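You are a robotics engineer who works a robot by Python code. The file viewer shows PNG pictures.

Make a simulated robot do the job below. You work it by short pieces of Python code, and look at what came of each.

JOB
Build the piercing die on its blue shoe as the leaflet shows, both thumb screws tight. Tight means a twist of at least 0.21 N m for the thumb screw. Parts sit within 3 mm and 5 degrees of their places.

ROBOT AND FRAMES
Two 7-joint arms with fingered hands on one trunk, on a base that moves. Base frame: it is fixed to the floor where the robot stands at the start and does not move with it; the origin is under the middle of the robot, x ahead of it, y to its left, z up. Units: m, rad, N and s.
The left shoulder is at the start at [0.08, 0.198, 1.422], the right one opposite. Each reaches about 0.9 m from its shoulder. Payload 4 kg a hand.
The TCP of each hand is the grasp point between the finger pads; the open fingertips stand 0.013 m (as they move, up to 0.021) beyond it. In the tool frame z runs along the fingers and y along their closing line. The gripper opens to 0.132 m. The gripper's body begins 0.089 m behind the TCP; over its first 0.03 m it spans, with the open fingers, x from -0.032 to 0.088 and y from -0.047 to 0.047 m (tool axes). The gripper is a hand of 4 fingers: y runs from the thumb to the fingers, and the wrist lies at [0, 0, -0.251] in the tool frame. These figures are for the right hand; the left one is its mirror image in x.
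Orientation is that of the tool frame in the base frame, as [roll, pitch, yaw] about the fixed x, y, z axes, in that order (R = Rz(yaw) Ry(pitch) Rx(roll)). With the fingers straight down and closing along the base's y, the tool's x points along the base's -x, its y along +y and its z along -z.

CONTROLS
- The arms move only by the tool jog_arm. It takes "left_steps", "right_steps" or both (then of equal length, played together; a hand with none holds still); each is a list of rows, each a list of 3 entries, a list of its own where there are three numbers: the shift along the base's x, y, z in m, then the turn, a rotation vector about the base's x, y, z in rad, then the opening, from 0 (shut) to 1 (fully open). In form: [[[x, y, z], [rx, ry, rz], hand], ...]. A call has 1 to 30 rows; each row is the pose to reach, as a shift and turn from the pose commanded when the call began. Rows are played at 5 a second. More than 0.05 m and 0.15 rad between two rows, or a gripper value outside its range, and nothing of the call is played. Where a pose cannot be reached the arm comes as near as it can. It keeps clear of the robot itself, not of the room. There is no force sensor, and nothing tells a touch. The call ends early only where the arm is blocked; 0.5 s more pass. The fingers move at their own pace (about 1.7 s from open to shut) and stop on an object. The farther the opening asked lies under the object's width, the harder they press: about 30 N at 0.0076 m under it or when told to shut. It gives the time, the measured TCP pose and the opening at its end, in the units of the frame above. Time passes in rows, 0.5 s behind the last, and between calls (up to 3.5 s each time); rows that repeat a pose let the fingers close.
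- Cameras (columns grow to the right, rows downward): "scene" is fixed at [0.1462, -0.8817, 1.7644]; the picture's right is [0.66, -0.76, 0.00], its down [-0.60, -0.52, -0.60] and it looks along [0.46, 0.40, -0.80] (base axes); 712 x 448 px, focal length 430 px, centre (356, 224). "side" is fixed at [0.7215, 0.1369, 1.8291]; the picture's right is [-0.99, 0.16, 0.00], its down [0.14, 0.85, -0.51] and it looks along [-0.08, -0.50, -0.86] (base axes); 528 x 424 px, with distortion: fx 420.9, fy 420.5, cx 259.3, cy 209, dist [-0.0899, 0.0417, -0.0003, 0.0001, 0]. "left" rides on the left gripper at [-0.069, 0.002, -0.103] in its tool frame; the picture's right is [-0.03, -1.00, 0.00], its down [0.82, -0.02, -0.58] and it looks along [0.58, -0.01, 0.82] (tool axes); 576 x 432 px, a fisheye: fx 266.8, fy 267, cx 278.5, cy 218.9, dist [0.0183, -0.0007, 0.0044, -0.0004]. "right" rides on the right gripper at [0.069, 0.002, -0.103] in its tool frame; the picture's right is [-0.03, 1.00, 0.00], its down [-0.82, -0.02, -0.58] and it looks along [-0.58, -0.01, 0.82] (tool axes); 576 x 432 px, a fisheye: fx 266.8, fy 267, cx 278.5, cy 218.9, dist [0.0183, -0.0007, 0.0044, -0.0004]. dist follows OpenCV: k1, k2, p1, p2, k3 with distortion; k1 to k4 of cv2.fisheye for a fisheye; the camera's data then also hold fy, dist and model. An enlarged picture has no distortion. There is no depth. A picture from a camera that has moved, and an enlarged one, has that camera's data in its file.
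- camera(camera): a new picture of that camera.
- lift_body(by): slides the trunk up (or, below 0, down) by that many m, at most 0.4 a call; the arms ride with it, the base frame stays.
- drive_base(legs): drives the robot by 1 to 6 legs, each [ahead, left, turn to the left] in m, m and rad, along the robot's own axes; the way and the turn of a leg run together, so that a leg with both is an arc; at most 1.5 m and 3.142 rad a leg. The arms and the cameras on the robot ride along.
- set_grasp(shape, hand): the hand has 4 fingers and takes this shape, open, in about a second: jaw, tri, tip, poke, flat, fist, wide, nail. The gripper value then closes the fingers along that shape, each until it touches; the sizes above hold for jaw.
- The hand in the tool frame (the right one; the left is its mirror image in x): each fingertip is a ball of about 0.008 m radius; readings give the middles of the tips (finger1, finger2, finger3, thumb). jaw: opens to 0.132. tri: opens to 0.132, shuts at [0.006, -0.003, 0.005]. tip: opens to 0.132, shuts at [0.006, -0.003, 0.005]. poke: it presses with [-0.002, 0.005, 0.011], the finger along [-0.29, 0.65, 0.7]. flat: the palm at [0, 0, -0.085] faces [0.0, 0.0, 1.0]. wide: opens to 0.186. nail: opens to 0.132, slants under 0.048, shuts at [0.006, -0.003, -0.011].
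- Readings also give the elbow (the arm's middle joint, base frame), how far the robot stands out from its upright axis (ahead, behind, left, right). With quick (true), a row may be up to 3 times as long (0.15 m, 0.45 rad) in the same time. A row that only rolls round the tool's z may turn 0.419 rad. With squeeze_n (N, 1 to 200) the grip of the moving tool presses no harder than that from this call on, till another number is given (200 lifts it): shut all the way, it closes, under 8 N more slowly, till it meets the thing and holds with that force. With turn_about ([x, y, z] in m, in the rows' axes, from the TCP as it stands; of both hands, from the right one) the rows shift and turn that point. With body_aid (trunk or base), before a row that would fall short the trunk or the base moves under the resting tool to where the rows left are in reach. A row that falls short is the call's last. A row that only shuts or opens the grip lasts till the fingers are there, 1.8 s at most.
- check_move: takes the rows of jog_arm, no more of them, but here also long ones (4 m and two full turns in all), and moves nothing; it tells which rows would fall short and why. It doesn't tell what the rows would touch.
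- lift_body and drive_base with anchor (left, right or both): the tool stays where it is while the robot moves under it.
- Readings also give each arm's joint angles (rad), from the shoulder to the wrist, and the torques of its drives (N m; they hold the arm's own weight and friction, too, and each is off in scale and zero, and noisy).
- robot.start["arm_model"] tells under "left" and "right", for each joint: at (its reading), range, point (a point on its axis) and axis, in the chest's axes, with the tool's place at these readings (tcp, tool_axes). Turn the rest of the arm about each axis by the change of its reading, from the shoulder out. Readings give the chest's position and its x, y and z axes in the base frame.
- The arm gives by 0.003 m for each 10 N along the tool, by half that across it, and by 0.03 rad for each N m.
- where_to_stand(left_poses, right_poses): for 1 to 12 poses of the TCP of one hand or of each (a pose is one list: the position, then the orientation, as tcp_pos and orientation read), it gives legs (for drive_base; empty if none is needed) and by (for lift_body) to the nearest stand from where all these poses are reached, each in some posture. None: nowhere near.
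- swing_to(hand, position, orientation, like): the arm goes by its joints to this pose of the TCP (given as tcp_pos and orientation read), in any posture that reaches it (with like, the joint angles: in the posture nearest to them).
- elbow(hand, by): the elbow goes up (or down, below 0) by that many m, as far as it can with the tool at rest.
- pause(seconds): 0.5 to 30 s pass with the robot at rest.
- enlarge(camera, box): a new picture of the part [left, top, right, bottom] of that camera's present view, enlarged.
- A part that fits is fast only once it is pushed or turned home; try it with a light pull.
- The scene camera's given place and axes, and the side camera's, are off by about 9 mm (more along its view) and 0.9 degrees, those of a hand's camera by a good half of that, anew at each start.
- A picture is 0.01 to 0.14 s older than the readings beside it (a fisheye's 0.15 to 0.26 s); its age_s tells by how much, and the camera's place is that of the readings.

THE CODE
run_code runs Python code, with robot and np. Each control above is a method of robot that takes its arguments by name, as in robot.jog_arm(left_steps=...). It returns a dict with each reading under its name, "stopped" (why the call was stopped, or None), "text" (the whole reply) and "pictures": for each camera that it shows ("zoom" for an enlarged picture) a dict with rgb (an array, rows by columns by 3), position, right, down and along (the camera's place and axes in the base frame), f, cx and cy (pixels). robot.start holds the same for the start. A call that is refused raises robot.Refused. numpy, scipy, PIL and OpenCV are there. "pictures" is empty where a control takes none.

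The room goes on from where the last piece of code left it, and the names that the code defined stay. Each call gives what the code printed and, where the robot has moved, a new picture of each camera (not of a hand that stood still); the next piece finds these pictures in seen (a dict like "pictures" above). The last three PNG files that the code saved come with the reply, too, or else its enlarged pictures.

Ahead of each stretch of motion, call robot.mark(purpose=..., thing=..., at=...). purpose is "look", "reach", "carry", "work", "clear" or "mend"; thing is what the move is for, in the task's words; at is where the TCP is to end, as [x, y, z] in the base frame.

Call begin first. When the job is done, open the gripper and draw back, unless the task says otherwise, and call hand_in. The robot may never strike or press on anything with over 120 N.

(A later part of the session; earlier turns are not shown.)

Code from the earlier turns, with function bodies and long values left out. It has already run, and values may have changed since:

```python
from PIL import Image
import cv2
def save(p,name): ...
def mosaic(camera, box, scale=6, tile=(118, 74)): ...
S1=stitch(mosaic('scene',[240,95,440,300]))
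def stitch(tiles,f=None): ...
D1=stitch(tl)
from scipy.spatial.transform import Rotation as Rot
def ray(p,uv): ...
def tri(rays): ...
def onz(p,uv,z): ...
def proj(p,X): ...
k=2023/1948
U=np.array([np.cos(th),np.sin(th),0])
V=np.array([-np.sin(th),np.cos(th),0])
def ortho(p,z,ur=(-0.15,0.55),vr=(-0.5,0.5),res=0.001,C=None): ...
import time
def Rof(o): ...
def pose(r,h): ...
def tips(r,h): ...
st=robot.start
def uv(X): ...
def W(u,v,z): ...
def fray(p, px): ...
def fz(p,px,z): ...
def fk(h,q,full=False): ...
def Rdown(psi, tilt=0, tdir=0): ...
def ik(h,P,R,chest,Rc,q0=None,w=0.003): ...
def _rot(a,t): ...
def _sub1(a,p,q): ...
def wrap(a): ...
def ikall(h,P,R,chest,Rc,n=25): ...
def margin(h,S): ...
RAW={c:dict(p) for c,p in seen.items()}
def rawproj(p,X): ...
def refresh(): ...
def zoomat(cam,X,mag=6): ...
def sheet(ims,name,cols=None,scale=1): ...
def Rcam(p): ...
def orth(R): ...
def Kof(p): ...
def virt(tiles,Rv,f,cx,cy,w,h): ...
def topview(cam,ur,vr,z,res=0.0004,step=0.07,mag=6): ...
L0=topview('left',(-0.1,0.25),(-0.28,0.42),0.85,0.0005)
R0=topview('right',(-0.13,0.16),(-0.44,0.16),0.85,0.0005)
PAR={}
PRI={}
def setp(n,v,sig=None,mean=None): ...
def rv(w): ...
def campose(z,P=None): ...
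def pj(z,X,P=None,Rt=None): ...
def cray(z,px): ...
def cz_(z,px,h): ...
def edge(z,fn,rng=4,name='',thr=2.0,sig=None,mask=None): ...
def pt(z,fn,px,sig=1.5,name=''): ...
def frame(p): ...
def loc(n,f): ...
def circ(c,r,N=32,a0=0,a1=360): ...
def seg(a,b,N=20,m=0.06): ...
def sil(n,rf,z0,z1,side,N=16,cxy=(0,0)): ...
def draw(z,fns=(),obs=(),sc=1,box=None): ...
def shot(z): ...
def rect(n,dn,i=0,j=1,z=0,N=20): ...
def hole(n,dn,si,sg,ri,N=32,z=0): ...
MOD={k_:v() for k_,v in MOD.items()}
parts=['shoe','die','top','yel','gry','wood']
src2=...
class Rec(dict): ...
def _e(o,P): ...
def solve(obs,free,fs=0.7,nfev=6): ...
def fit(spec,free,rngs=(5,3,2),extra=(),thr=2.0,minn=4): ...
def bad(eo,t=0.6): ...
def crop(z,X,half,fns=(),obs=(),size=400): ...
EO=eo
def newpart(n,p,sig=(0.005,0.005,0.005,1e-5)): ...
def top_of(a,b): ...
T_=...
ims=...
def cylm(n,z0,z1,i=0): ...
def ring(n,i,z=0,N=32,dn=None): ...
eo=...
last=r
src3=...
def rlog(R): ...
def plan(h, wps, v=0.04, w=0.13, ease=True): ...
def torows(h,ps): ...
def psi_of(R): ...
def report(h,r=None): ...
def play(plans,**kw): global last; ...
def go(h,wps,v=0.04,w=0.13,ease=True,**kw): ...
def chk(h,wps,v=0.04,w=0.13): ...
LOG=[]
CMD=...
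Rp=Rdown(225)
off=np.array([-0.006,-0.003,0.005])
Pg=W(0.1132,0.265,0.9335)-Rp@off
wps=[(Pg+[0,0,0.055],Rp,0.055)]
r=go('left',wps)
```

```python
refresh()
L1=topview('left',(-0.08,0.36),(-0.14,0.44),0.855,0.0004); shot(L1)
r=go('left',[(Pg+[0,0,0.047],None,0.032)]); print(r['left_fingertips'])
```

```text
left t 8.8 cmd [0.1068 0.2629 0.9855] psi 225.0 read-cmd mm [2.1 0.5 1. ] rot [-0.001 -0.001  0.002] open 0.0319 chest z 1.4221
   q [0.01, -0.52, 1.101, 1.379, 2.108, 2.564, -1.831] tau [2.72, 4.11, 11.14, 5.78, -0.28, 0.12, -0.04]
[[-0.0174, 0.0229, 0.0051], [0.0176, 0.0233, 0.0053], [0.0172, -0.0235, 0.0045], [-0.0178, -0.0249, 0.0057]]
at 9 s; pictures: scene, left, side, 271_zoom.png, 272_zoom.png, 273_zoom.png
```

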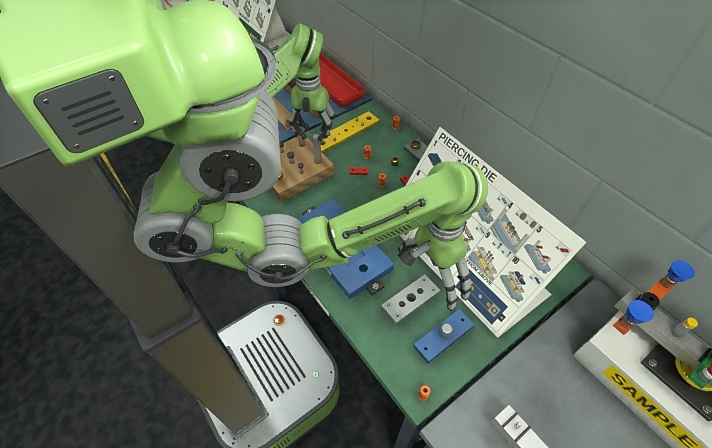

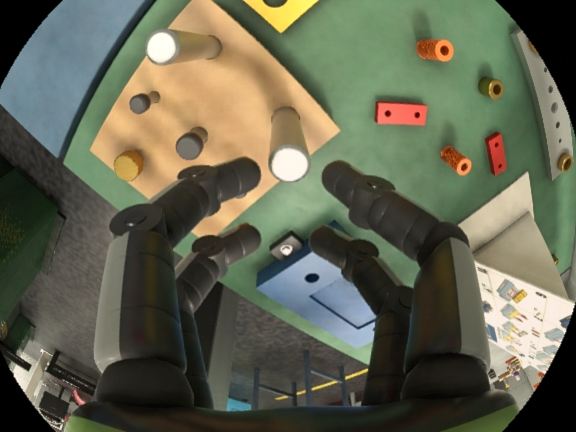

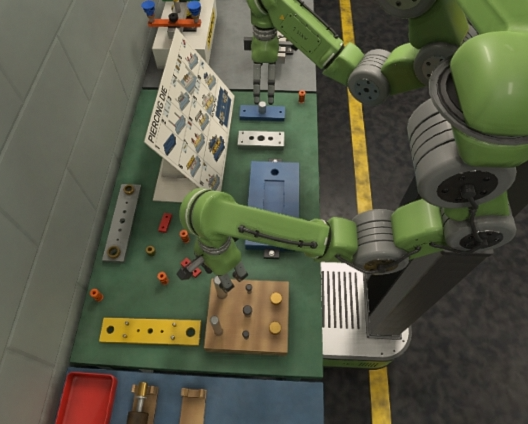

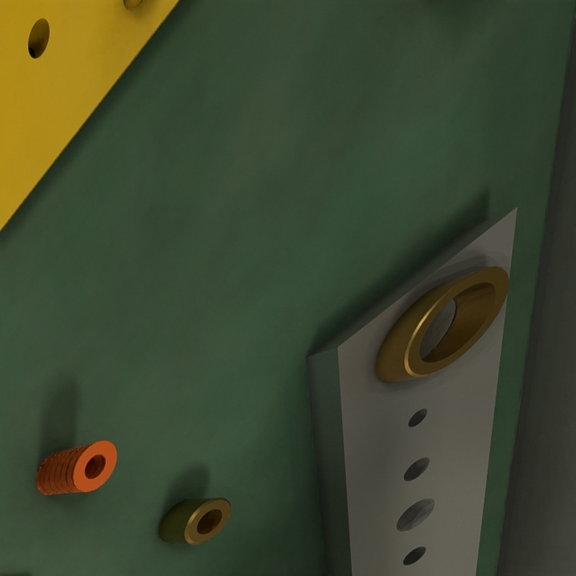

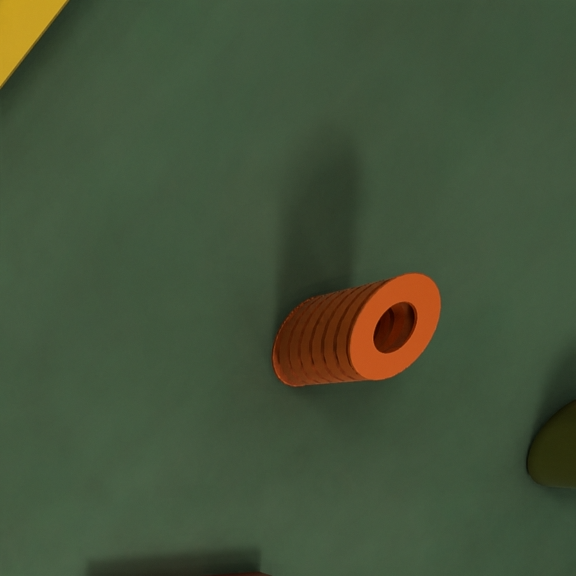

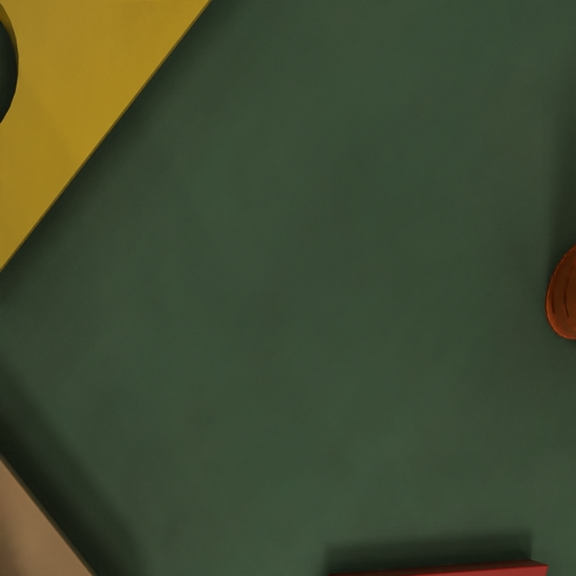

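```python
def tiny(): Image.fromarray(np.zeros((8,8,3),np.uint8)).save('t.png')
def aim(cam,X,half,mag=6,size=None):
    # a virtual pinhole picture aimed at X covering +-half metres
    p=RAW[cam]; d=np.array(X)-p['position']; D=np.linalg.norm(d); a=d/D
    rt=p['right']-a*(a@p['right']); rt/=np.linalg.norm(rt); dn=np.cross(a,rt); f=p['f']*mag
    span={'scene':0.5*74/430,'side':0.5*70/421}.get(cam,0.5*96/267*0.8)*D
    n=int(np.ceil(half/span/0.92)); g=(np.arange(n)-(n-1)/2)*2*half/n
    tiles=[zoomat(cam,np.array(X)+i*rt+j*dn,mag) for i in g for j in g]; tiles.sort(key=lambda t:t['f'])
    s=int(2*half/D*f); return virt(tiles,np.stack([rt,dn,a],1),f,s/2,s/2,s,s)
refresh()
Tp=tips(last,'left'); mid=Tp.mean(0)
A1=aim('left',(Tp[0]+Tp[3])/2+[0,0,-0.005],0.05); A2=aim('scene',mid,0.06); A3=aim('side',mid,0.06); shot(A1)
def sph(fn,r,N=40):
    def f(P,c):
        X=fn(P); rr=r(P) if callable(r) else r; d=X-c; D=np.linalg.norm(d); a=d/D; e1=np.cross(a,[0.3,0.5,0.1]); e1/=np.linalg.norm(e1); e2=np.cross(a,e1)
        t=np.linspace(0,2*np.pi,N)[:,None]; return X-a*rr*rr/D+rr*np.sqrt(1-(rr/D)**2)*(np.cos(t)*e1+np.sin(t)*e2)
    return f
p_,R_=CMD['left'][:2]; Tc=p_+np.array(last['left_fingertips'])@R_.T
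sheet([draw(A1,[sph(lambda P,X=X:X,0.008) for X in Tp]+MOD['pilA'],sc=0.6)]+[draw(a,[sph(lambda P,X=X:X,0.008) for X in Tp],sc=2) for a in (A2,A3)],'a.png',3)
```

```text
at 9 s; pictures: none, as the robot has not moved
```

```python
_sheet=sheet
def sheet(ims,name='a.png',cols=None,size=None):
    ims=[i['rgb'] if isinstance(i,dict) else i for i in ims]; cols=cols or len(ims)
    size=size or min(1500//cols,max(max(i.shape[:2]) for i in ims))
    ims=[cv2.resize(i,None,fx=size/max(i.shape[:2]),fy=size/max(i.shape[:2]),interpolation=cv2.INTER_AREA if size<max(i.shape[:2]) else cv2.INTER_CUBIC) for i in ims]
    _sheet(ims,name,cols)
sheet([draw(A1,[sph(lambda P,X=X:X,0.008) for X in Tp]+MOD['pilA'],sc=0.6)]+[draw(a,[sph(lambda P,X=X:X,0.008) for X in Tp],sc=2) for a in (A2,A3)],'a.png',3,600)
```

```text
at 9 s; pictures: a.png
```

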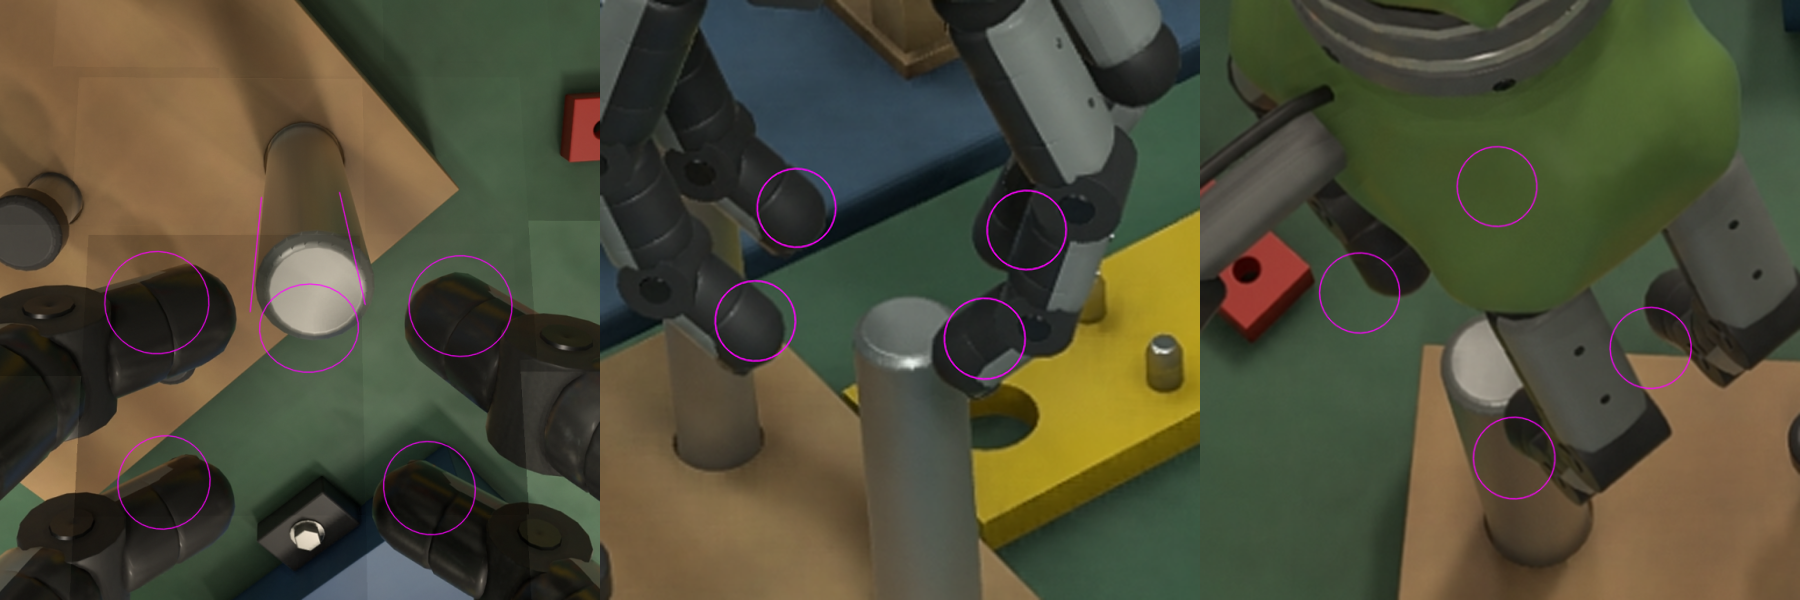

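```python
MNT={}
for h in('left','right'):
    p,R=pose(st,h); c=st['pictures'][h]; MNT[h]=(R.T@(c['position']-p),R.T@orth(Rcam(c))); print(MNT[h][0])
def rebase(z,raw,cmd):
    h=z['cam']; Rr=orth(Rcam(raw)); Rt=Rr@MNT[h][1].T; z['read']=(raw['position']-Rt@MNT[h][0],Rt)
    Rn=cmd[1]@MNT[h][1]@Rr.T@orth(Rcam(z)); z.update(position=cmd[0]+cmd[1]@MNT[h][0],right=Rn[:,0],down=Rn[:,1],along=Rn[:,2],tcp=(cmd[0].copy(),cmd[1].copy())); z.pop('_R',None)
    return z
C_init={'left':(np.array([0.688,-0.347,1.0315]),Rof([np.pi,0,2.929])),'right':CMD['right'][:2]}
def fromtcp(z):
    p,R=z['tcp']; h=z['cam']; Rr=R@MNT[h][1]; return dict(position=z['position'],right=Rr[:,0],down=Rr[:,1],along=Rr[:,2])
rebase(L0,fromtcp(L0),C_init['left']); rebase(R0,fromtcp(R0),C_init['right']); rebase(L1,fromtcp(L1),LOG[0][1]['left']); rebase(A1,RAW['left'],CMD['left'])
_zoomat=zoomat
def zoomat(cam,X,mag=6):
    z=_zoomat(cam,X,mag)
    if cam in('left','right'): rebase(z,dict(z),CMD[cam]); z['shot']=(cam,TMOVE[cam])
    return z
TMOVE={'left':last['time'],'right':4.0}
def refresh(hs=('left','right')):
    for c in hs:
        p=dict(robot.camera(camera=c)['pictures'][c]); p['cam']=c; RAW[c]=rebase(p,dict(p),CMD[c])
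for h in('left','right'): setp('off_'+h,np.zeros(6),[0.004]*3+[0.003]*3)
def shot(z):
    if 'shot' in z and z['shot'] not in PAR: setp(z['shot'],PAR['off_'+z['cam']].copy(),[0.003]*3+[0.001]*3)
    return z.get('shot')
def shotobs(z):
    s=z['shot']; PRI.pop(s,None); d=np.r_[rlog(z['read'][1]@z['tcp'][1].T),z['read'][0]-z['tcp'][0]]
    return [dict(z=None,fn=lambda P:P[s]-P['off_'+z['cam']],sig=np.array([0.003]*3+[0.0008]*3),fs=1,name='cmd'),dict(z=None,fn=lambda P:P[s]-d,sig=np.array([0.0025]*3+[0.002]*3),fs=1,name='read')]
def toolpose(z,P=None):
    P=PAR if P is None else P; s=P[z['shot']]; return z['tcp'][0]+s[3:],rv(s[:3])@z['tcp'][1]
# rough points for the two new views
sheet([draw(L1,[f for n in ('wood','yel','shoe','pilA','pilB','spr1','spr2','bush','pun0','scr2') for f in MOD[n]])],'a.png',1,1400)
print(L1['shot'],A1['shot'],L1['rgb'].shape,A1['rgb'].shape,A2['rgb'].shape)
```

```text
[-0.0707  0.0019 -0.1036]
[ 0.0688  0.0017 -0.1038]
('left', 7.1) ('left', 8.8) (1100, 1450, 3) (1281, 1281, 3) (258, 258, 3)
at 9 s; pictures: a.png
```

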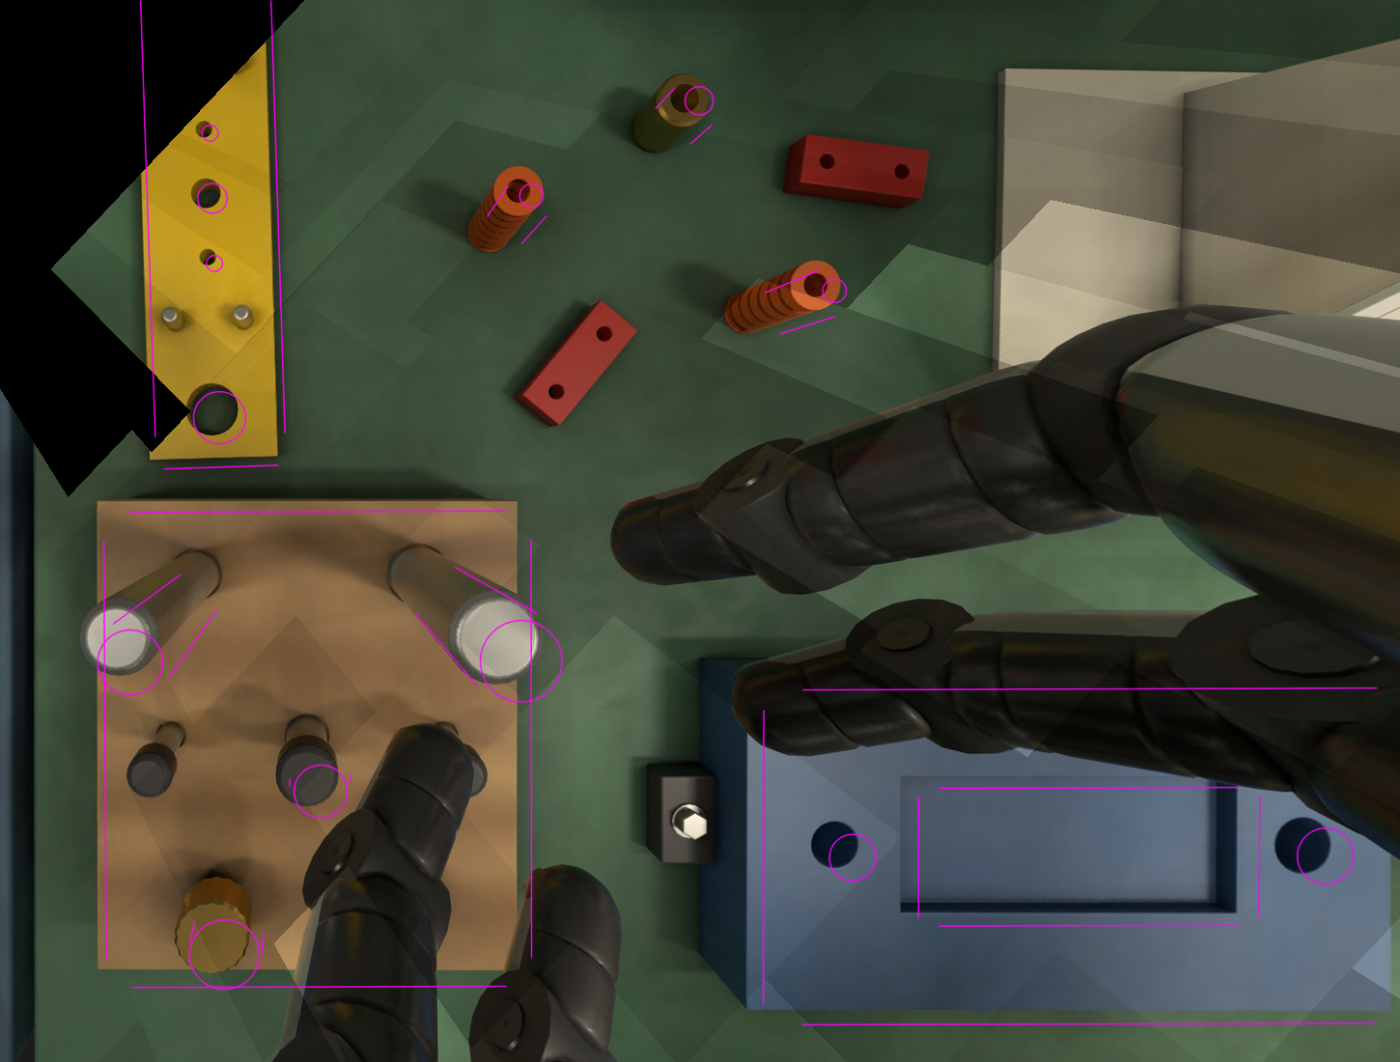

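```python
def lp(n,xyz): return loc(n,(lambda P:xyz(P)) if callable(xyz) else (lambda P:xyz))
s=1450/1400
po=[pt(L1,lp('pilA',[0,0,0]),np.array((498,638))*s),pt(L1,lp('pilB',[0,0,0]),np.array((116,637))*s),pt(L1,lp('spr1',[0,0,0]),np.array((816,285))*s),pt(L1,lp('spr2',[0,0,0]),np.array((518,191))*s),
 pt(L1,lp('bush',[0,0,0]),np.array((685,98))*s),pt(L1,lp('shoe',[0.0963,0,0]),np.array((834,844))*s),pt(L1,lp('shoe',[-0.0963,0,0]),np.array((1302,845))*s),pt(L1,lp('yel',[-0.0962,0,0]),np.array((212,409))*s),pt(L1,lp('wood',[-0.0932,0.0833,0]),np.array((98,969))*s)]
s=1281/600
po+=[pt(A1,lp('pilA',[0,0,0]),np.array((316,290))*s,4),pt(A1,lp('wood',[0.0932,-0.0833,0]),np.array((459,189))*s,4)]
ft=np.array(last['left_fingertips']); 
for i in range(4): setp('ft%d'%i,ft[i],0.0004)
setp('tipr',[0.008],0.001)
def tipw(z,i): 
    def f(P):
        p,R=toolpose(z,P); return p+R@P['ft%d'%i]
    return f
for i,px in [(3,(185,317)),(0,(455,324)),(2,(190,501)),(1,(419,506))]: po.append(pt(A1,lambda P,c,f=tipw(A1,i):f(P),np.array(px)*s,8))
print(pj(A1,Tp)/s); s2=258/600
print(pj(A2,Tp)/s2+[600,0])
```

```text
[[156.3089 303.1467]
 [163.5315 483.4355]
 [429.7024 488.8031]
 [460.4067 306.2015]]
[[ 795.3317  206.787 ]
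 [ 754.1923  319.7655]
 [ 983.5922  337.4812]
 [1025.4722  228.9446]]
at 9 s; pictures: none, as the robot has not moved
```

```python
po=po[:-4]
for i,px in [(0,(185,317)),(3,(455,324)),(1,(190,501)),(2,(419,506))]: po.append(pt(A1,lambda P,c,f=tipw(A1,i):f(P),np.array(px)*s,8))
for i,px in [(0,(191,220)),(1,(150,335)),(2,(369,352)),(3,(409,238))]: po.append(pt(A2,lambda P,c,f=tipw(A1,i):f(P),np.array(px)*s2,2))
SHOTS=[L0,R0,L1,A1]; so=[o for z in SHOTS for o in shotobs(z)]
rnd=['pilA','pilB','spr1','spr2','spr3','bush','pun0','pun1','pun2']
for n in rnd: PRI[n]=(PAR[n].copy(),np.array([0.01,0.01,0.01,1e-5]))
EO2=[o for o in (edge(z,fn,2,name=z['cam']+n) for z in (S1,D1) for n in rnd for fn in MOD[n]) if o['keep'].sum()>3]
GF=['cal_scene','cal_side','cal_left','cal_right','off_left','off_right']+parts+['d_'+p for p in parts]+rnd+['d_'+p for p in rnd]+['ft%d'%i for i in range(4)]+['tipr']
t0=time.time(); sd=solve(EO+EO2+po+so,GF+[z['shot'] for z in SHOTS]); print(time.time()-t0)
print([np.round(o['e'],1) for o in po])
def tipmask(z,i):
    def m(q,X):
        p,R=toolpose(A1); l=(X-p)@R-PAR['ft%d'%i]; d=np.array([0,-np.sign(PAR['ft%d'%i][1])*0.85,0.3]); return l@d>0.001
    return m
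tipf=[sph(tipw(A1,i),lambda P:P['tipr'][0],60) for i in range(4)]
spec=[(L1,[f for n in ('wood','yel','shoe','pilA','pilB','spr1','spr2','bush') for f in MOD[n]]),(A1,MOD['wood']+MOD['pilA'])]+[(z,[tipf[i]],tipmask(z,i)) for z in (A1,A2) for i in range(4)]
eo,sd=fit(spec,GF+[z['shot'] for z in SHOTS],(8,4,3),extra=EO+EO2+so); EO3=eo
for n in GF[:6]+[z['shot'] for z in SHOTS]+['shoe','d_shoe','pilA','pilB','tipr','ft0','ft3']: print(n,PAR[n],sd[n])
print(bad(eo))
sheet([draw(A1,tipf+MOD['pilA'],eo,sc=0.6),draw(A2,tipf,eo,sc=2),draw(A3,tipf,sc=2)],'a.png',3,600)
```

```text
1.9636144638061523
[array([-0.3,  0.1]), array([0.6, 1. ]), array([ 0.4, -0.2]), array([ 0.3, -0.6]), array([-0.6,  0.1]), array([2.4, 0.5]), array([-1. , -0.3]), array([-0.5, -1.4]), array([ 0.2, -0.5]), array([2. , 2.4]), array([-1.6,  0.6]), array([-26.8,   2.8]), array([20.8, -2.6]), array([-27.5,  -8.7]), array([32. , -7.4]), array([-0.8,  0.1]), array([-1.3, -0.4]), array([ 1.1, -0.1]), array([2. , 1.9])]
cal_scene [-0.0017  0.0035  0.0012 -0.0042 -0.0108  0.0092] [0.0006 0.0006 0.0025 0.0025 0.0025 0.0025]
cal_side [-0.0038 -0.0126 -0.0013 -0.006   0.0058  0.0009] [0.0007 0.0006 0.0025 0.0015 0.0017 0.0026]
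cal_left [-0.0028  0.0022 -0.0017  0.0004  0.004   0.002 ] [0.0013 0.0014 0.0026 0.0004 0.0003 0.0005]
cal_right [-0.0109  0.0001  0.0119 -0.0037  0.0013  0.0006] [0.0021 0.0026 0.003  0.002  0.002  0.0017]
off_left [ 0.0002 -0.0003  0.001  -0.0007 -0.0007  0.0013] [0.0019 0.0019 0.0019 0.0011 0.0011 0.0011]
off_right [ 0.0014 -0.0018 -0.0016 -0.0011  0.0006  0.0011] [0.0027 0.0028 0.0028 0.0016 0.0016 0.0016]
('left', 4.0) [ 0.0016  0.0007 -0.0004 -0.001   0.0005  0.0005] [0.0014 0.0014 0.0014 0.001  0.001  0.001 ]
('right', 4.0) [ 0.0022 -0.0028 -0.0025 -0.0012  0.0006  0.0012] [0.0021 0.0021 0.0021 0.0015 0.0015 0.0015]
('left', 7.1) [-0.0004 -0.0018  0.0025 -0.0002 -0.0017  0.0016] [0.0013 0.0014 0.0014 0.001  0.001  0.001 ]
('left', 8.8) [-0.0006 -0.      0.0016 -0.001  -0.001   0.002 ] [0.0014 0.0015 0.0015 0.001  0.001  0.001 ]
shoe [ 0.003  -0.0034  0.8523  1.5733] [0.0011 0.0011 0.0011 0.0025]
d_shoe [0.2682 0.1387 0.1403 0.057  0.0974 0.0096 0.0116] [0.0008 0.0004 0.0004 0.0002 0.0003 0.0001 0.0001]
pilA [0.1165 0.2701 0.96   0.    ] [0.001 0.001 0.001 0.   ]
pilB [ 0.1163  0.3593  0.96   -0.    ] [0.0011 0.0011 0.001  0.    ]
tipr [0.0084] [0.0001]
ft0 [-0.0174  0.0224  0.0053] [0.0002 0.0002 0.0003]
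ft3 [-0.018  -0.0243  0.0053] [0.0002 0.0002 0.0003]
[('left13', 1.6), ('left16', 1.0), ('left35', 0.6), ('left6', 0.6), ('left0', 0.8), ('left0', 0.9), ('left0', 1.0), ('left0', 1.0), ('scene0', 1.0), ('scene0', 1.3), ('scene0', 0.9)]
at 9 s; pictures: a.png
```

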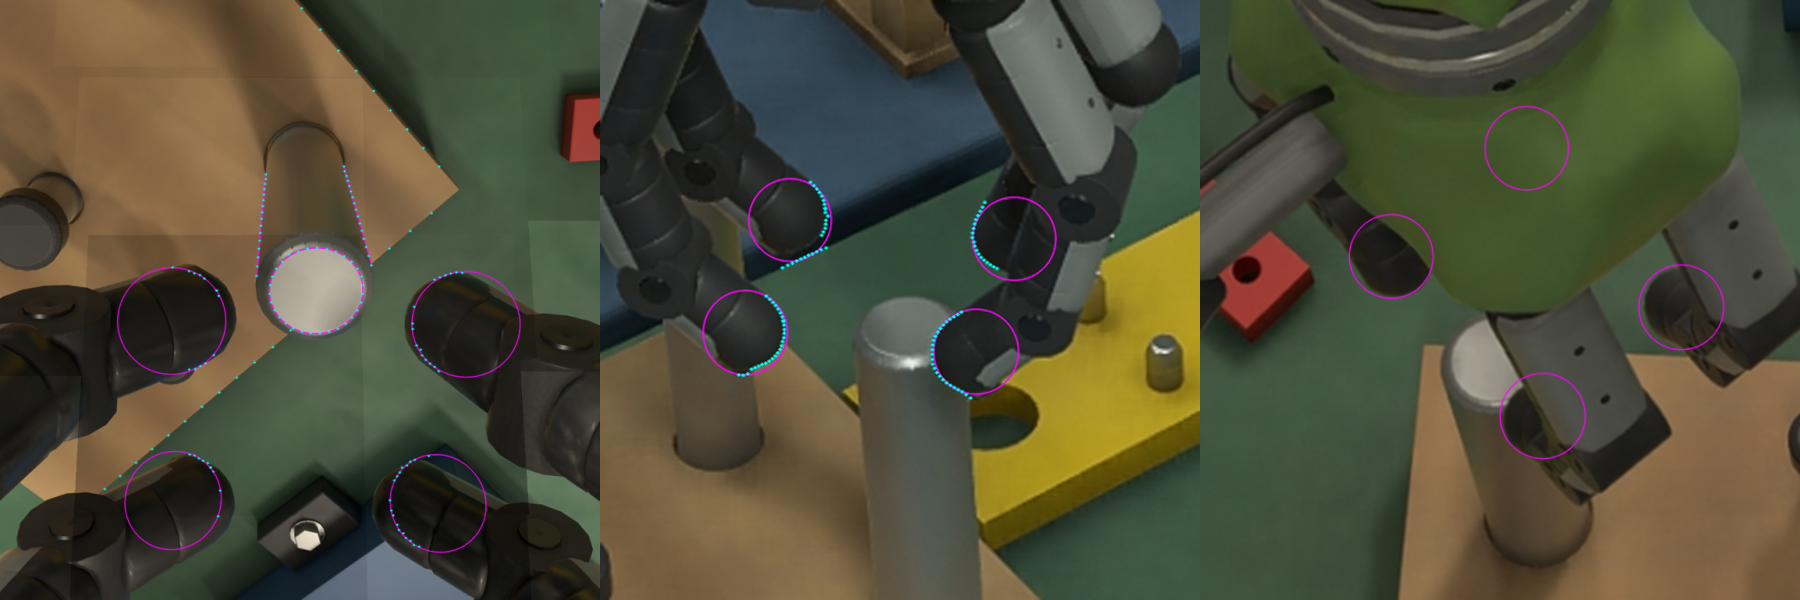

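```python
ft=np.array([[-0.018,0.021,0.006],[0.018,0.021,0.006],[0.018,-0.021,0.006],[-0.018,-0.022,0.006]])
for i in range(4): setp('ft%d'%i,ft[i],[0.0002,0.003,0.001])
setp('tipr',[0.0075],0.001)
ysym=[dict(z=None,fn=lambda P:np.array([sum(P['ft%d'%i][1] for i in range(4))/4+0.0005]),sig=np.array([0.0003]),name='ysym')]
EO3=[o for o in EO3 if o['fn'] not in tipf]
sd=solve(EO+EO2+EO3+po[-8:]+so+ysym,GF+[z['shot'] for z in SHOTS])
spec=[(z,[tipf[i]],tipmask(z,i)) for z in (A1,A2) for i in range(4)]
e1=[edge(z,f[0],12 if z is A1 else 2,mask=m) for z,f,m in spec]; sd=solve(EO+EO2+EO3+e1+so+ysym,GF+[z['shot'] for z in SHOTS])
eo,sd=fit(spec,GF+[z['shot'] for z in SHOTS],(3,2),extra=EO+EO2+EO3+so+ysym); EOT=eo
for o in EOT: o['sig']*=3
sd=solve(EO+EO2+EO3+EOT+so+ysym,GF+[z['shot'] for z in SHOTS])
for n in GF[:6]+[z['shot'] for z in SHOTS]+['shoe','d_shoe','pilA','pilB','tipr','ft0','ft3']: print(n,PAR[n],sd[n])
sheet([draw(A1,tipf+MOD['pilA'],eo,sc=0.6),draw(A2,tipf,eo,sc=2),draw(A3,tipf,sc=2)],'a.png',3,500)
```

```text
cal_scene [-0.0021  0.0031  0.0017 -0.0046 -0.0102  0.0076] [0.0006 0.0006 0.0025 0.0026 0.0026 0.0026]
cal_side [-0.0037 -0.0127 -0.0008 -0.0069  0.0057 -0.0007] [0.0007 0.0006 0.0025 0.0016 0.0017 0.0027]
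cal_left [-0.0031  0.002  -0.0023  0.0011  0.0044  0.0037] [0.0013 0.0014 0.0027 0.0004 0.0004 0.0007]
cal_right [-0.0108  0.      0.0114 -0.0034  0.0015  0.0017] [0.0021 0.0026 0.0031 0.002  0.0021 0.0018]
off_left [ 0.0002 -0.0001  0.001  -0.0006 -0.0008  0.0017] [0.0019 0.0019 0.0019 0.0011 0.0011 0.0011]
off_right [ 0.0014 -0.0018 -0.0016 -0.0011  0.0007  0.0009] [0.0027 0.0028 0.0028 0.0016 0.0016 0.0016]
('left', 4.0) [ 0.0014  0.0009 -0.0005 -0.001   0.0002  0.0009] [0.0014 0.0014 0.0014 0.001  0.001  0.001 ]
('right', 4.0) [ 0.0022 -0.0028 -0.0024 -0.0012  0.0007  0.001 ] [0.0021 0.0021 0.0021 0.0015 0.0015 0.0015]
('left', 7.1) [-0.0006 -0.0017  0.0024  0.     -0.0016  0.002 ] [0.0014 0.0014 0.0014 0.001  0.001  0.001 ]
('left', 8.8) [ 0.      0.0004  0.0017 -0.0008 -0.001   0.0022] [0.0015 0.0015 0.0015 0.001  0.001  0.001 ]
shoe [ 0.0026 -0.0033  0.8511  1.5739] [0.0011 0.0012 0.0012 0.0026]
d_shoe [0.268  0.1386 0.1402 0.0569 0.0973 0.0096 0.0116] [0.0008 0.0004 0.0004 0.0002 0.0003 0.0001 0.0001]
pilA [0.1158 0.27   0.9587 0.    ] [0.001  0.001  0.0011 0.    ]
pilB [ 0.1156  0.3594  0.9586 -0.    ] [0.0011 0.0011 0.0011 0.    ]
tipr [0.0078] [0.0001]
ft0 [-0.018   0.0205  0.0061] [0.0002 0.0004 0.0006]
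ft3 [-0.018  -0.0217  0.0055] [0.0002 0.0004 0.0006]
at 9 s; pictures: a.png
```

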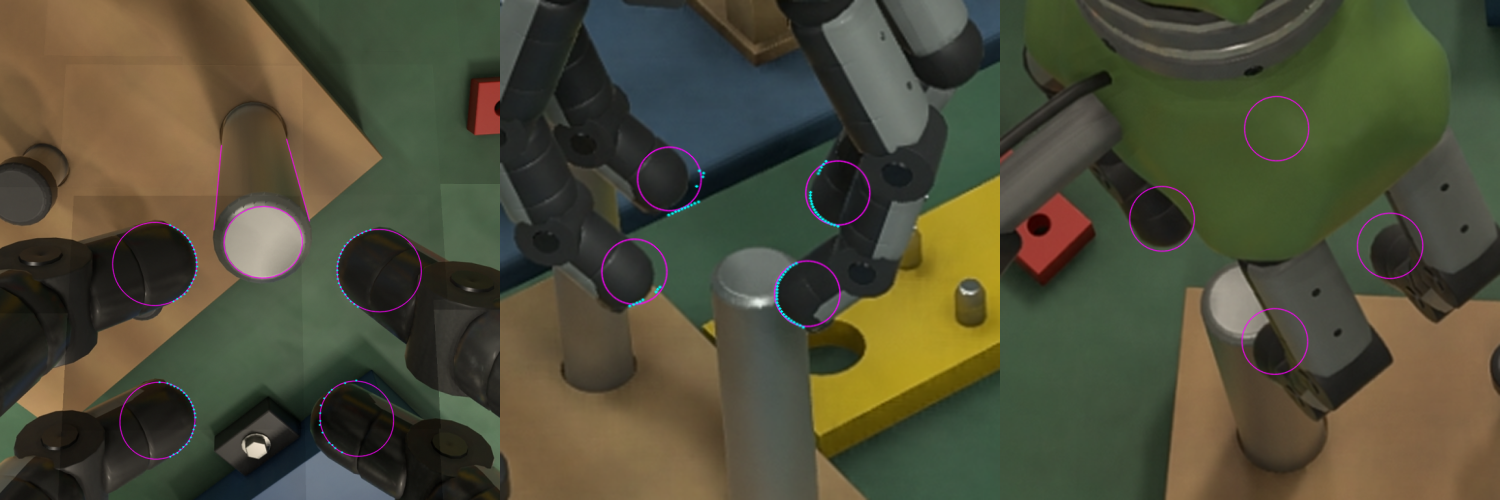

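```python
r=robot.pause(seconds=0.5); last=r; report('left'); print(r['left_fingertips'])
refresh(['left'])
B1=aim('left',(Tp[0]+Tp[3])/2+[0,0,-0.005],0.05); B2=aim('scene',mid,0.06)
sheet([draw(B1,tipf+MOD['pilA'],sc=0.6),draw(B2,tipf,sc=2)],'a.png',2,500)
```

```text
left t 9.3 cmd [0.1068 0.2629 0.9855] psi 225.0 read-cmd mm [2.1 0.5 1. ] rot [-0.001 -0.001  0.002] open 0.0321 chest z 1.4221
   q [0.01, -0.52, 1.101, 1.377, 2.108, 2.564, -1.831] tau [2.18, 4.35, 11.14, 5.83, -0.24, 0.07, -0.01]
[[-0.0179, 0.0239, 0.0055], [0.0188, 0.0246, 0.0055], [0.0182, -0.0238, 0.005], [-0.0178, -0.0249, 0.0057]]
at 9 s; pictures: scene, side, a.png
```

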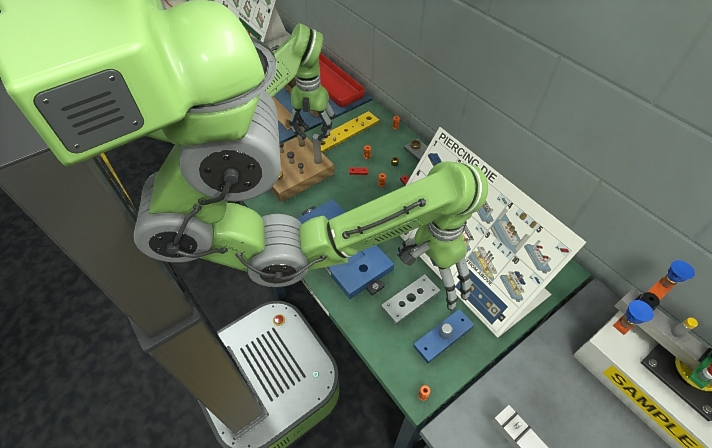

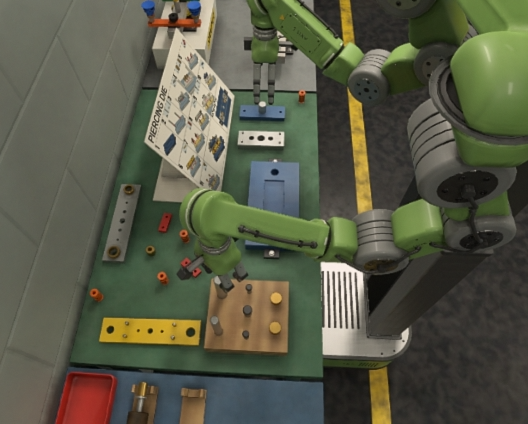

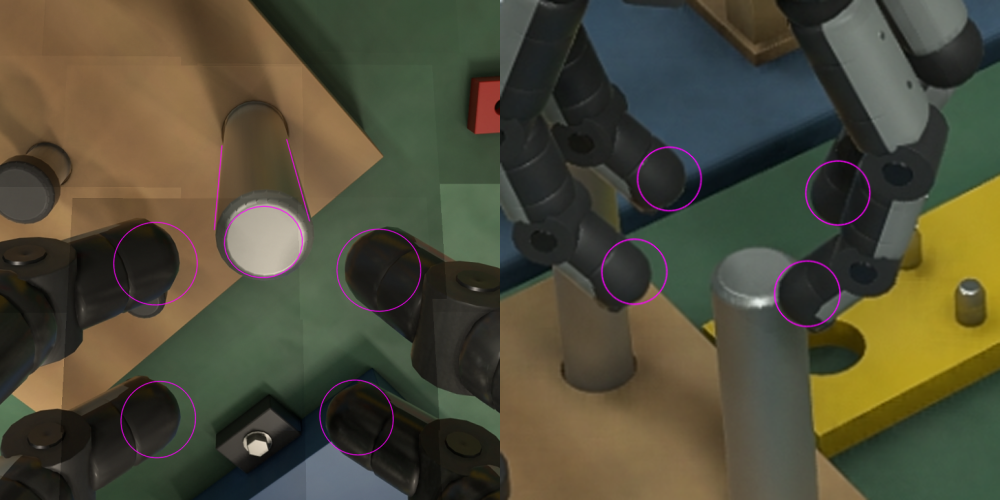

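```python
A1o=A1; A1=B1; A2=B2; print(A1['shot'])
ft=np.array([[-0.018,0.024,0.005],[0.018,0.024,0.005],[0.018,-0.024,0.005],[-0.018,-0.024,0.005]])
for i in range(4): setp('ft%d'%i,ft[i],[0.0002,0.0005,0.0004])
setp('tipr',[0.0078],0.0005)
tipf=[sph(tipw(A1,i),lambda P:P['tipr'][0],60) for i in range(4)]
EO3=[o for o in EO3 if o['z'] is not A1o]; SHOTS=[L0,R0,L1,A1]; so=[o for z in SHOTS for o in shotobs(z)]
spec=[(z,[tipf[i]],tipmask(z,i)) for z in (A1,A2) for i in range(4)]+[(A1,MOD['wood']+MOD['pilA'])]
e1=[edge(s_[0],f,12 if s_[0] is A1 else 4,mask=s_[2] if len(s_)>2 else None) for s_ in spec for f in s_[1]]; e1=[o for o in e1 if o['keep'].sum()>3]
sd=solve(EO+EO2+EO3+e1+so,GF+[z['shot'] for z in SHOTS])
eo,sd=fit(spec,GF+[z['shot'] for z in SHOTS],(5,3,2),extra=EO+EO2+EO3+so); EOT=eo
for n in GF[:6]+[z['shot'] for z in SHOTS]+['shoe','d_shoe','pilA','pilB','tipr','ft0','ft3']: print(n,PAR[n],sd[n])
print(bad(eo))
sheet([draw(A1,tipf+MOD['pilA'],eo,sc=0.6),draw(A2,tipf,eo,sc=2),draw(A3,tipf,sc=2)],'a.png',3,500)
```

```text
('left', 8.8)
cal_scene [-0.0023  0.0027  0.0022 -0.0034 -0.0099  0.0072] [0.0006 0.0006 0.0023 0.0024 0.0024 0.0024]
cal_side [-0.0035 -0.0128 -0.0001 -0.0069  0.0047 -0.0009] [0.0007 0.0006 0.0023 0.0015 0.0016 0.0024]
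cal_left [-0.0036  0.0017 -0.0033  0.0011  0.004   0.003 ] [0.0013 0.0014 0.0024 0.0003 0.0003 0.0004]
cal_right [-0.0108 -0.0002  0.0109 -0.0041  0.0018  0.0013] [0.0021 0.0026 0.0029 0.002  0.002  0.0017]
off_left [ 0.     -0.      0.0007 -0.0007 -0.0007  0.0015] [0.0019 0.0019 0.0019 0.0011 0.0011 0.0011]
off_right [ 0.0014 -0.0018 -0.0015 -0.001   0.0007  0.001 ] [0.0027 0.0028 0.0028 0.0016 0.0016 0.0016]
('left', 4.0) [ 0.001   0.0011 -0.001  -0.0006  0.0004  0.0007] [0.0014 0.0014 0.0014 0.001  0.001  0.001 ]
('right', 4.0) [ 0.0021 -0.0028 -0.0024 -0.0011  0.0007  0.001 ] [0.0021 0.0021 0.0021 0.0015 0.0015 0.0015]
('left', 7.1) [-0.001  -0.0017  0.002  -0.     -0.0017  0.0019] [0.0013 0.0014 0.0014 0.001  0.001  0.001 ]
('left', 8.8) [ 0.      0.0006  0.0016 -0.0015 -0.001   0.0022] [0.0014 0.0015 0.0015 0.001  0.001  0.001 ]
shoe [ 0.0032 -0.0034  0.8519  1.5745] [0.0011 0.0011 0.0011 0.0023]
d_shoe [0.2676 0.1384 0.14   0.0569 0.0972 0.0096 0.0116] [0.0008 0.0004 0.0004 0.0002 0.0003 0.0001 0.0001]
pilA [0.1162 0.2696 0.9593 0.    ] [0.001 0.001 0.001 0.   ]
pilB [ 0.1159  0.3589  0.9593 -0.    ] [0.0011 0.0011 0.001  0.    ]
tipr [0.0079] [0.]
ft0 [-0.0182  0.0235  0.0055] [0.0001 0.0003 0.0002]
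ft3 [-0.0181 -0.0238  0.0047] [0.0001 0.0003 0.0002]
[('left0', 0.6), ('left6', 1.0)]
at 9 s; pictures: a.png
```

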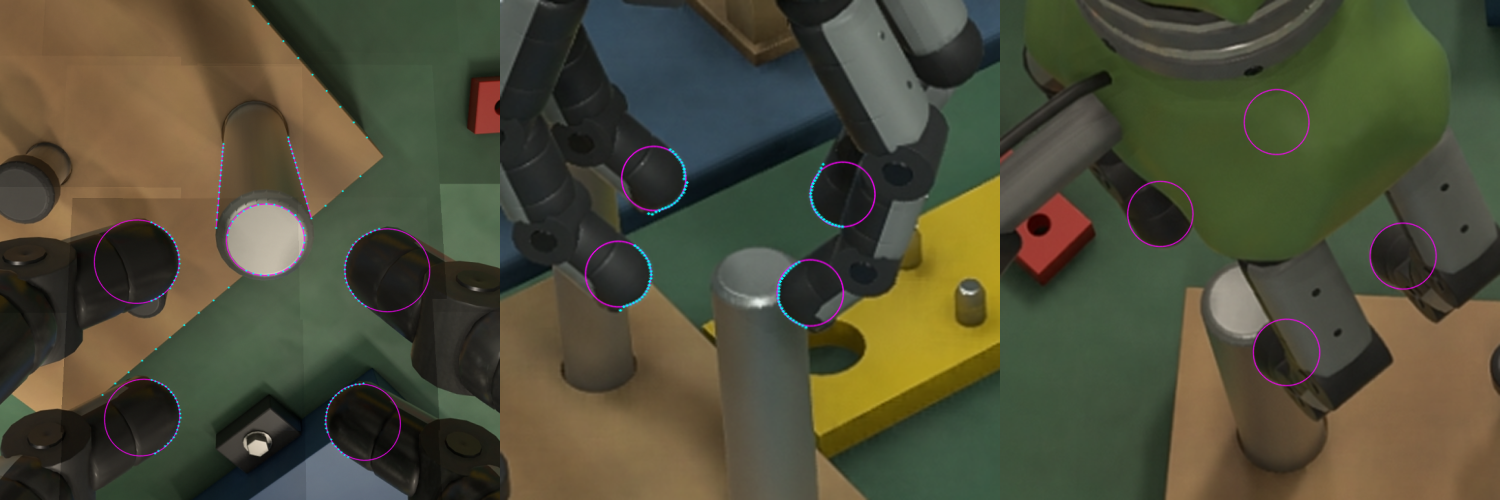

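```python
PIN={'left':np.array([-0.018,0,0.005]),'right':np.array([0.018,0,0.005])}
ERR={'left':PAR[A1['shot']].copy(),'right':PAR[R0['shot']].copy()}   # true pose minus commanded pose, as last seen
def cmdfor(h,X,R,pin=None):
    pin=PIN[h] if pin is None else pin
    return np.array(X)-rv(ERR[h][:3])@R@pin-ERR[h][3:]
_play=play
def play(plans,**kw):
    r=_play(plans,**kw)
    for h in plans: TMOVE[h]=r['time']
    return r
def settle(t=0.5):
    global last
    last=robot.pause(seconds=t); return last
def Wp(n,dz=0): return W(*PAR[n][:3])+[0,0,dz]
ZT=PAR['shoe'][2]-0.0262
Pg=cmdfor('left',Wp('pilA',-0.025),Rp)
robot.mark(purpose='reach',thing='thick guide pillar',at=list(Pg))
go('left',[(Pg+[0,0,0.032],None,None,0.015),(Pg,None,None,0.015)])
r=go('left',[(None,None,0.0)],ease=False,squeeze_n=30); print(r['left_fingertips'])
r=settle(); print(r['left_fingertips'],r['left_opening'])
refresh(['left']); X=Wp('pilA',-0.025)
B1=aim('left',X,0.05); B2=aim('scene',X,0.06)
sheet([draw(B1,MOD['pilA'],sc=0.6),draw(B2,MOD['pilA'],sc=2)],'a.png',2,500)
```

```text
left t 10.8 cmd [0.1048 0.2582 0.9372] psi 225.0 read-cmd mm [1.7 0.5 0. ] rot [-0.     0.003  0.001] open 0.0321 chest z 1.4221
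   q [-0.003, -0.457, 0.901, 1.421, 2.248, 2.377, -1.677] tau [2.67, 4.43, 10.2, 6.18, -0.18, 0.0, 0.05]
left t 12.3 cmd [0.1048 0.2582 0.9372] psi 225.0 read-cmd mm [ 1.9  0.7 -0.4] rot [-0.001  0.004  0.001] open 0.0186 chest z 1.4221
   q [-0.003, -0.456, 0.899, 1.419, 2.25, 2.377, -1.676] tau [2.28, 4.85, 11.46, 6.44, -0.38, 0.1, -0.03]
[[-0.0176, 0.0165, 0.0041], [0.0178, 0.0049, 0.0012], [0.0181, -0.005, 0.0015], [-0.0182, -0.0173, 0.0032]]
[[-0.0183, 0.016, 0.0053], [0.0181, 0.0063, 0.0016], [0.0178, -0.0062, 0.0011], [-0.0173, -0.0167, 0.0053]] 0.0174
at 13 s; pictures: scene, left, side, a.png
```

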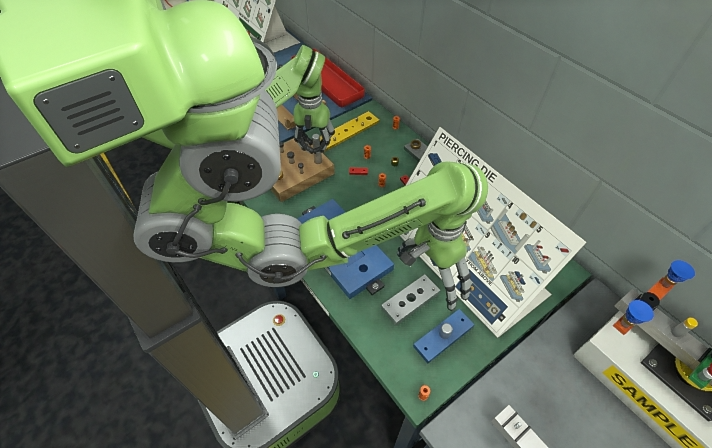

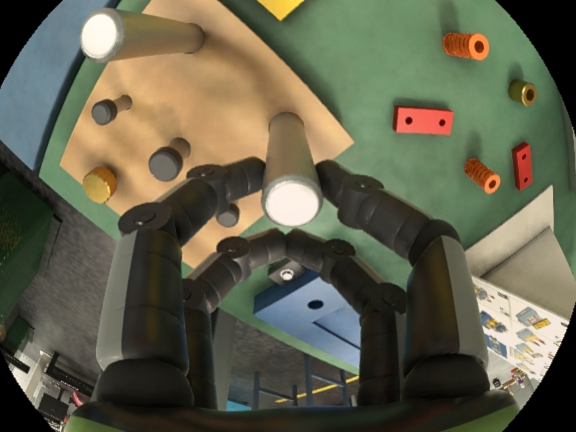

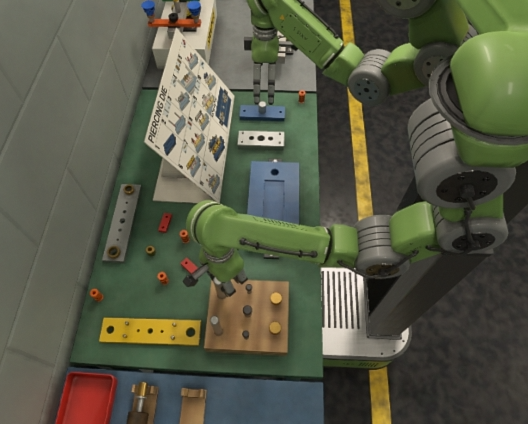

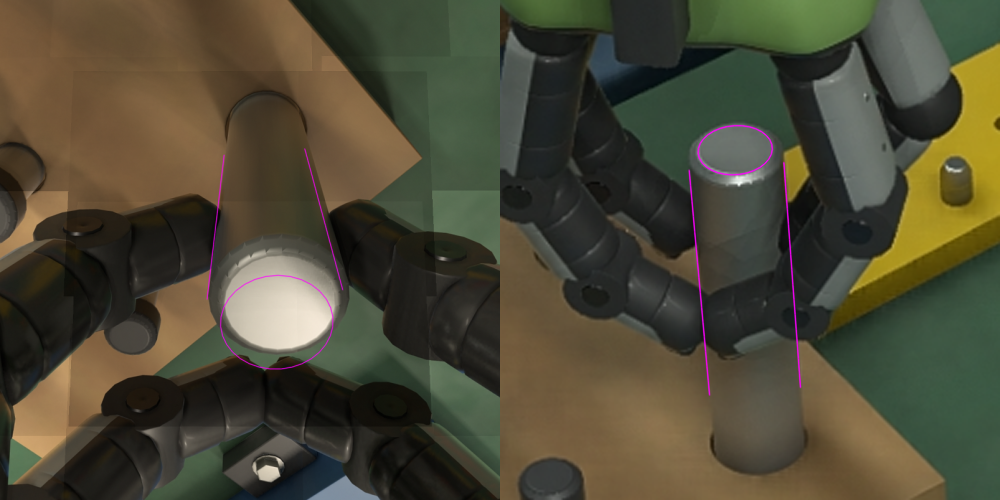

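```python
def shoe(x,y=0,z=0): 
    o,R=frame(PAR['shoe']); return o+R@np.array([x,y,z])
HP=PAR['d_shoe'][4]
Ph=cmdfor('left',shoe(-HP,0,0.134-0.025+0.008),Rp)
up=Pg+[0,0,0.052]
wl=[(up,None,None,0.018),(np.r_[(Ph+0.2*(up-Ph))[:2],up[2]],None,None),(Ph,None,None,0.025)]
robot.mark(purpose='carry',thing='thick guide pillar',at=list(Ph))
r=play({'left':plan('left',wl),'right':plan('right',[(CMD['right'][0]-0.075*V,None,None)],v=0.012)})
settle(); refresh()
X=shoe(-HP,0,0.035)
B1=aim('left',shoe(-HP,0,0.03),0.09); B3=aim('side',X,0.07); B4=aim('right',X,0.08)
sheet([draw(b,MOD['shoe']) for b in (B1,B3,B4)],'a.png',3,600)
```

```text
left t 16.9 cmd [-0.0079 -0.112   0.9718] psi 225.0 read-cmd mm [1.2 0.1 1.6] rot [-0.001  0.004  0.001] open 0.0171 chest z 1.4226
   q [-1.035, 0.01, 0.651, 1.293, 2.119, 2.555, -0.777] tau [2.41, 10.21, 13.3, 7.27, -0.32, 0.03, -0.02]
right t 16.9 cmd [ 0.0421 -0.3547  1.0316] psi 180.1 read-cmd mm [-0.1  0.8  1.3] rot [ 0.002  0.002 -0.   ] open 0.1317 chest z 1.4226
   q [0.682, -0.538, 1.293, 1.276, 1.939, 2.759, -0.314] tau [-0.62, 8.94, 13.94, 4.39, 0.12, 0.1, 0.21]
at 17 s; pictures: scene, right, left, side, a.png
```

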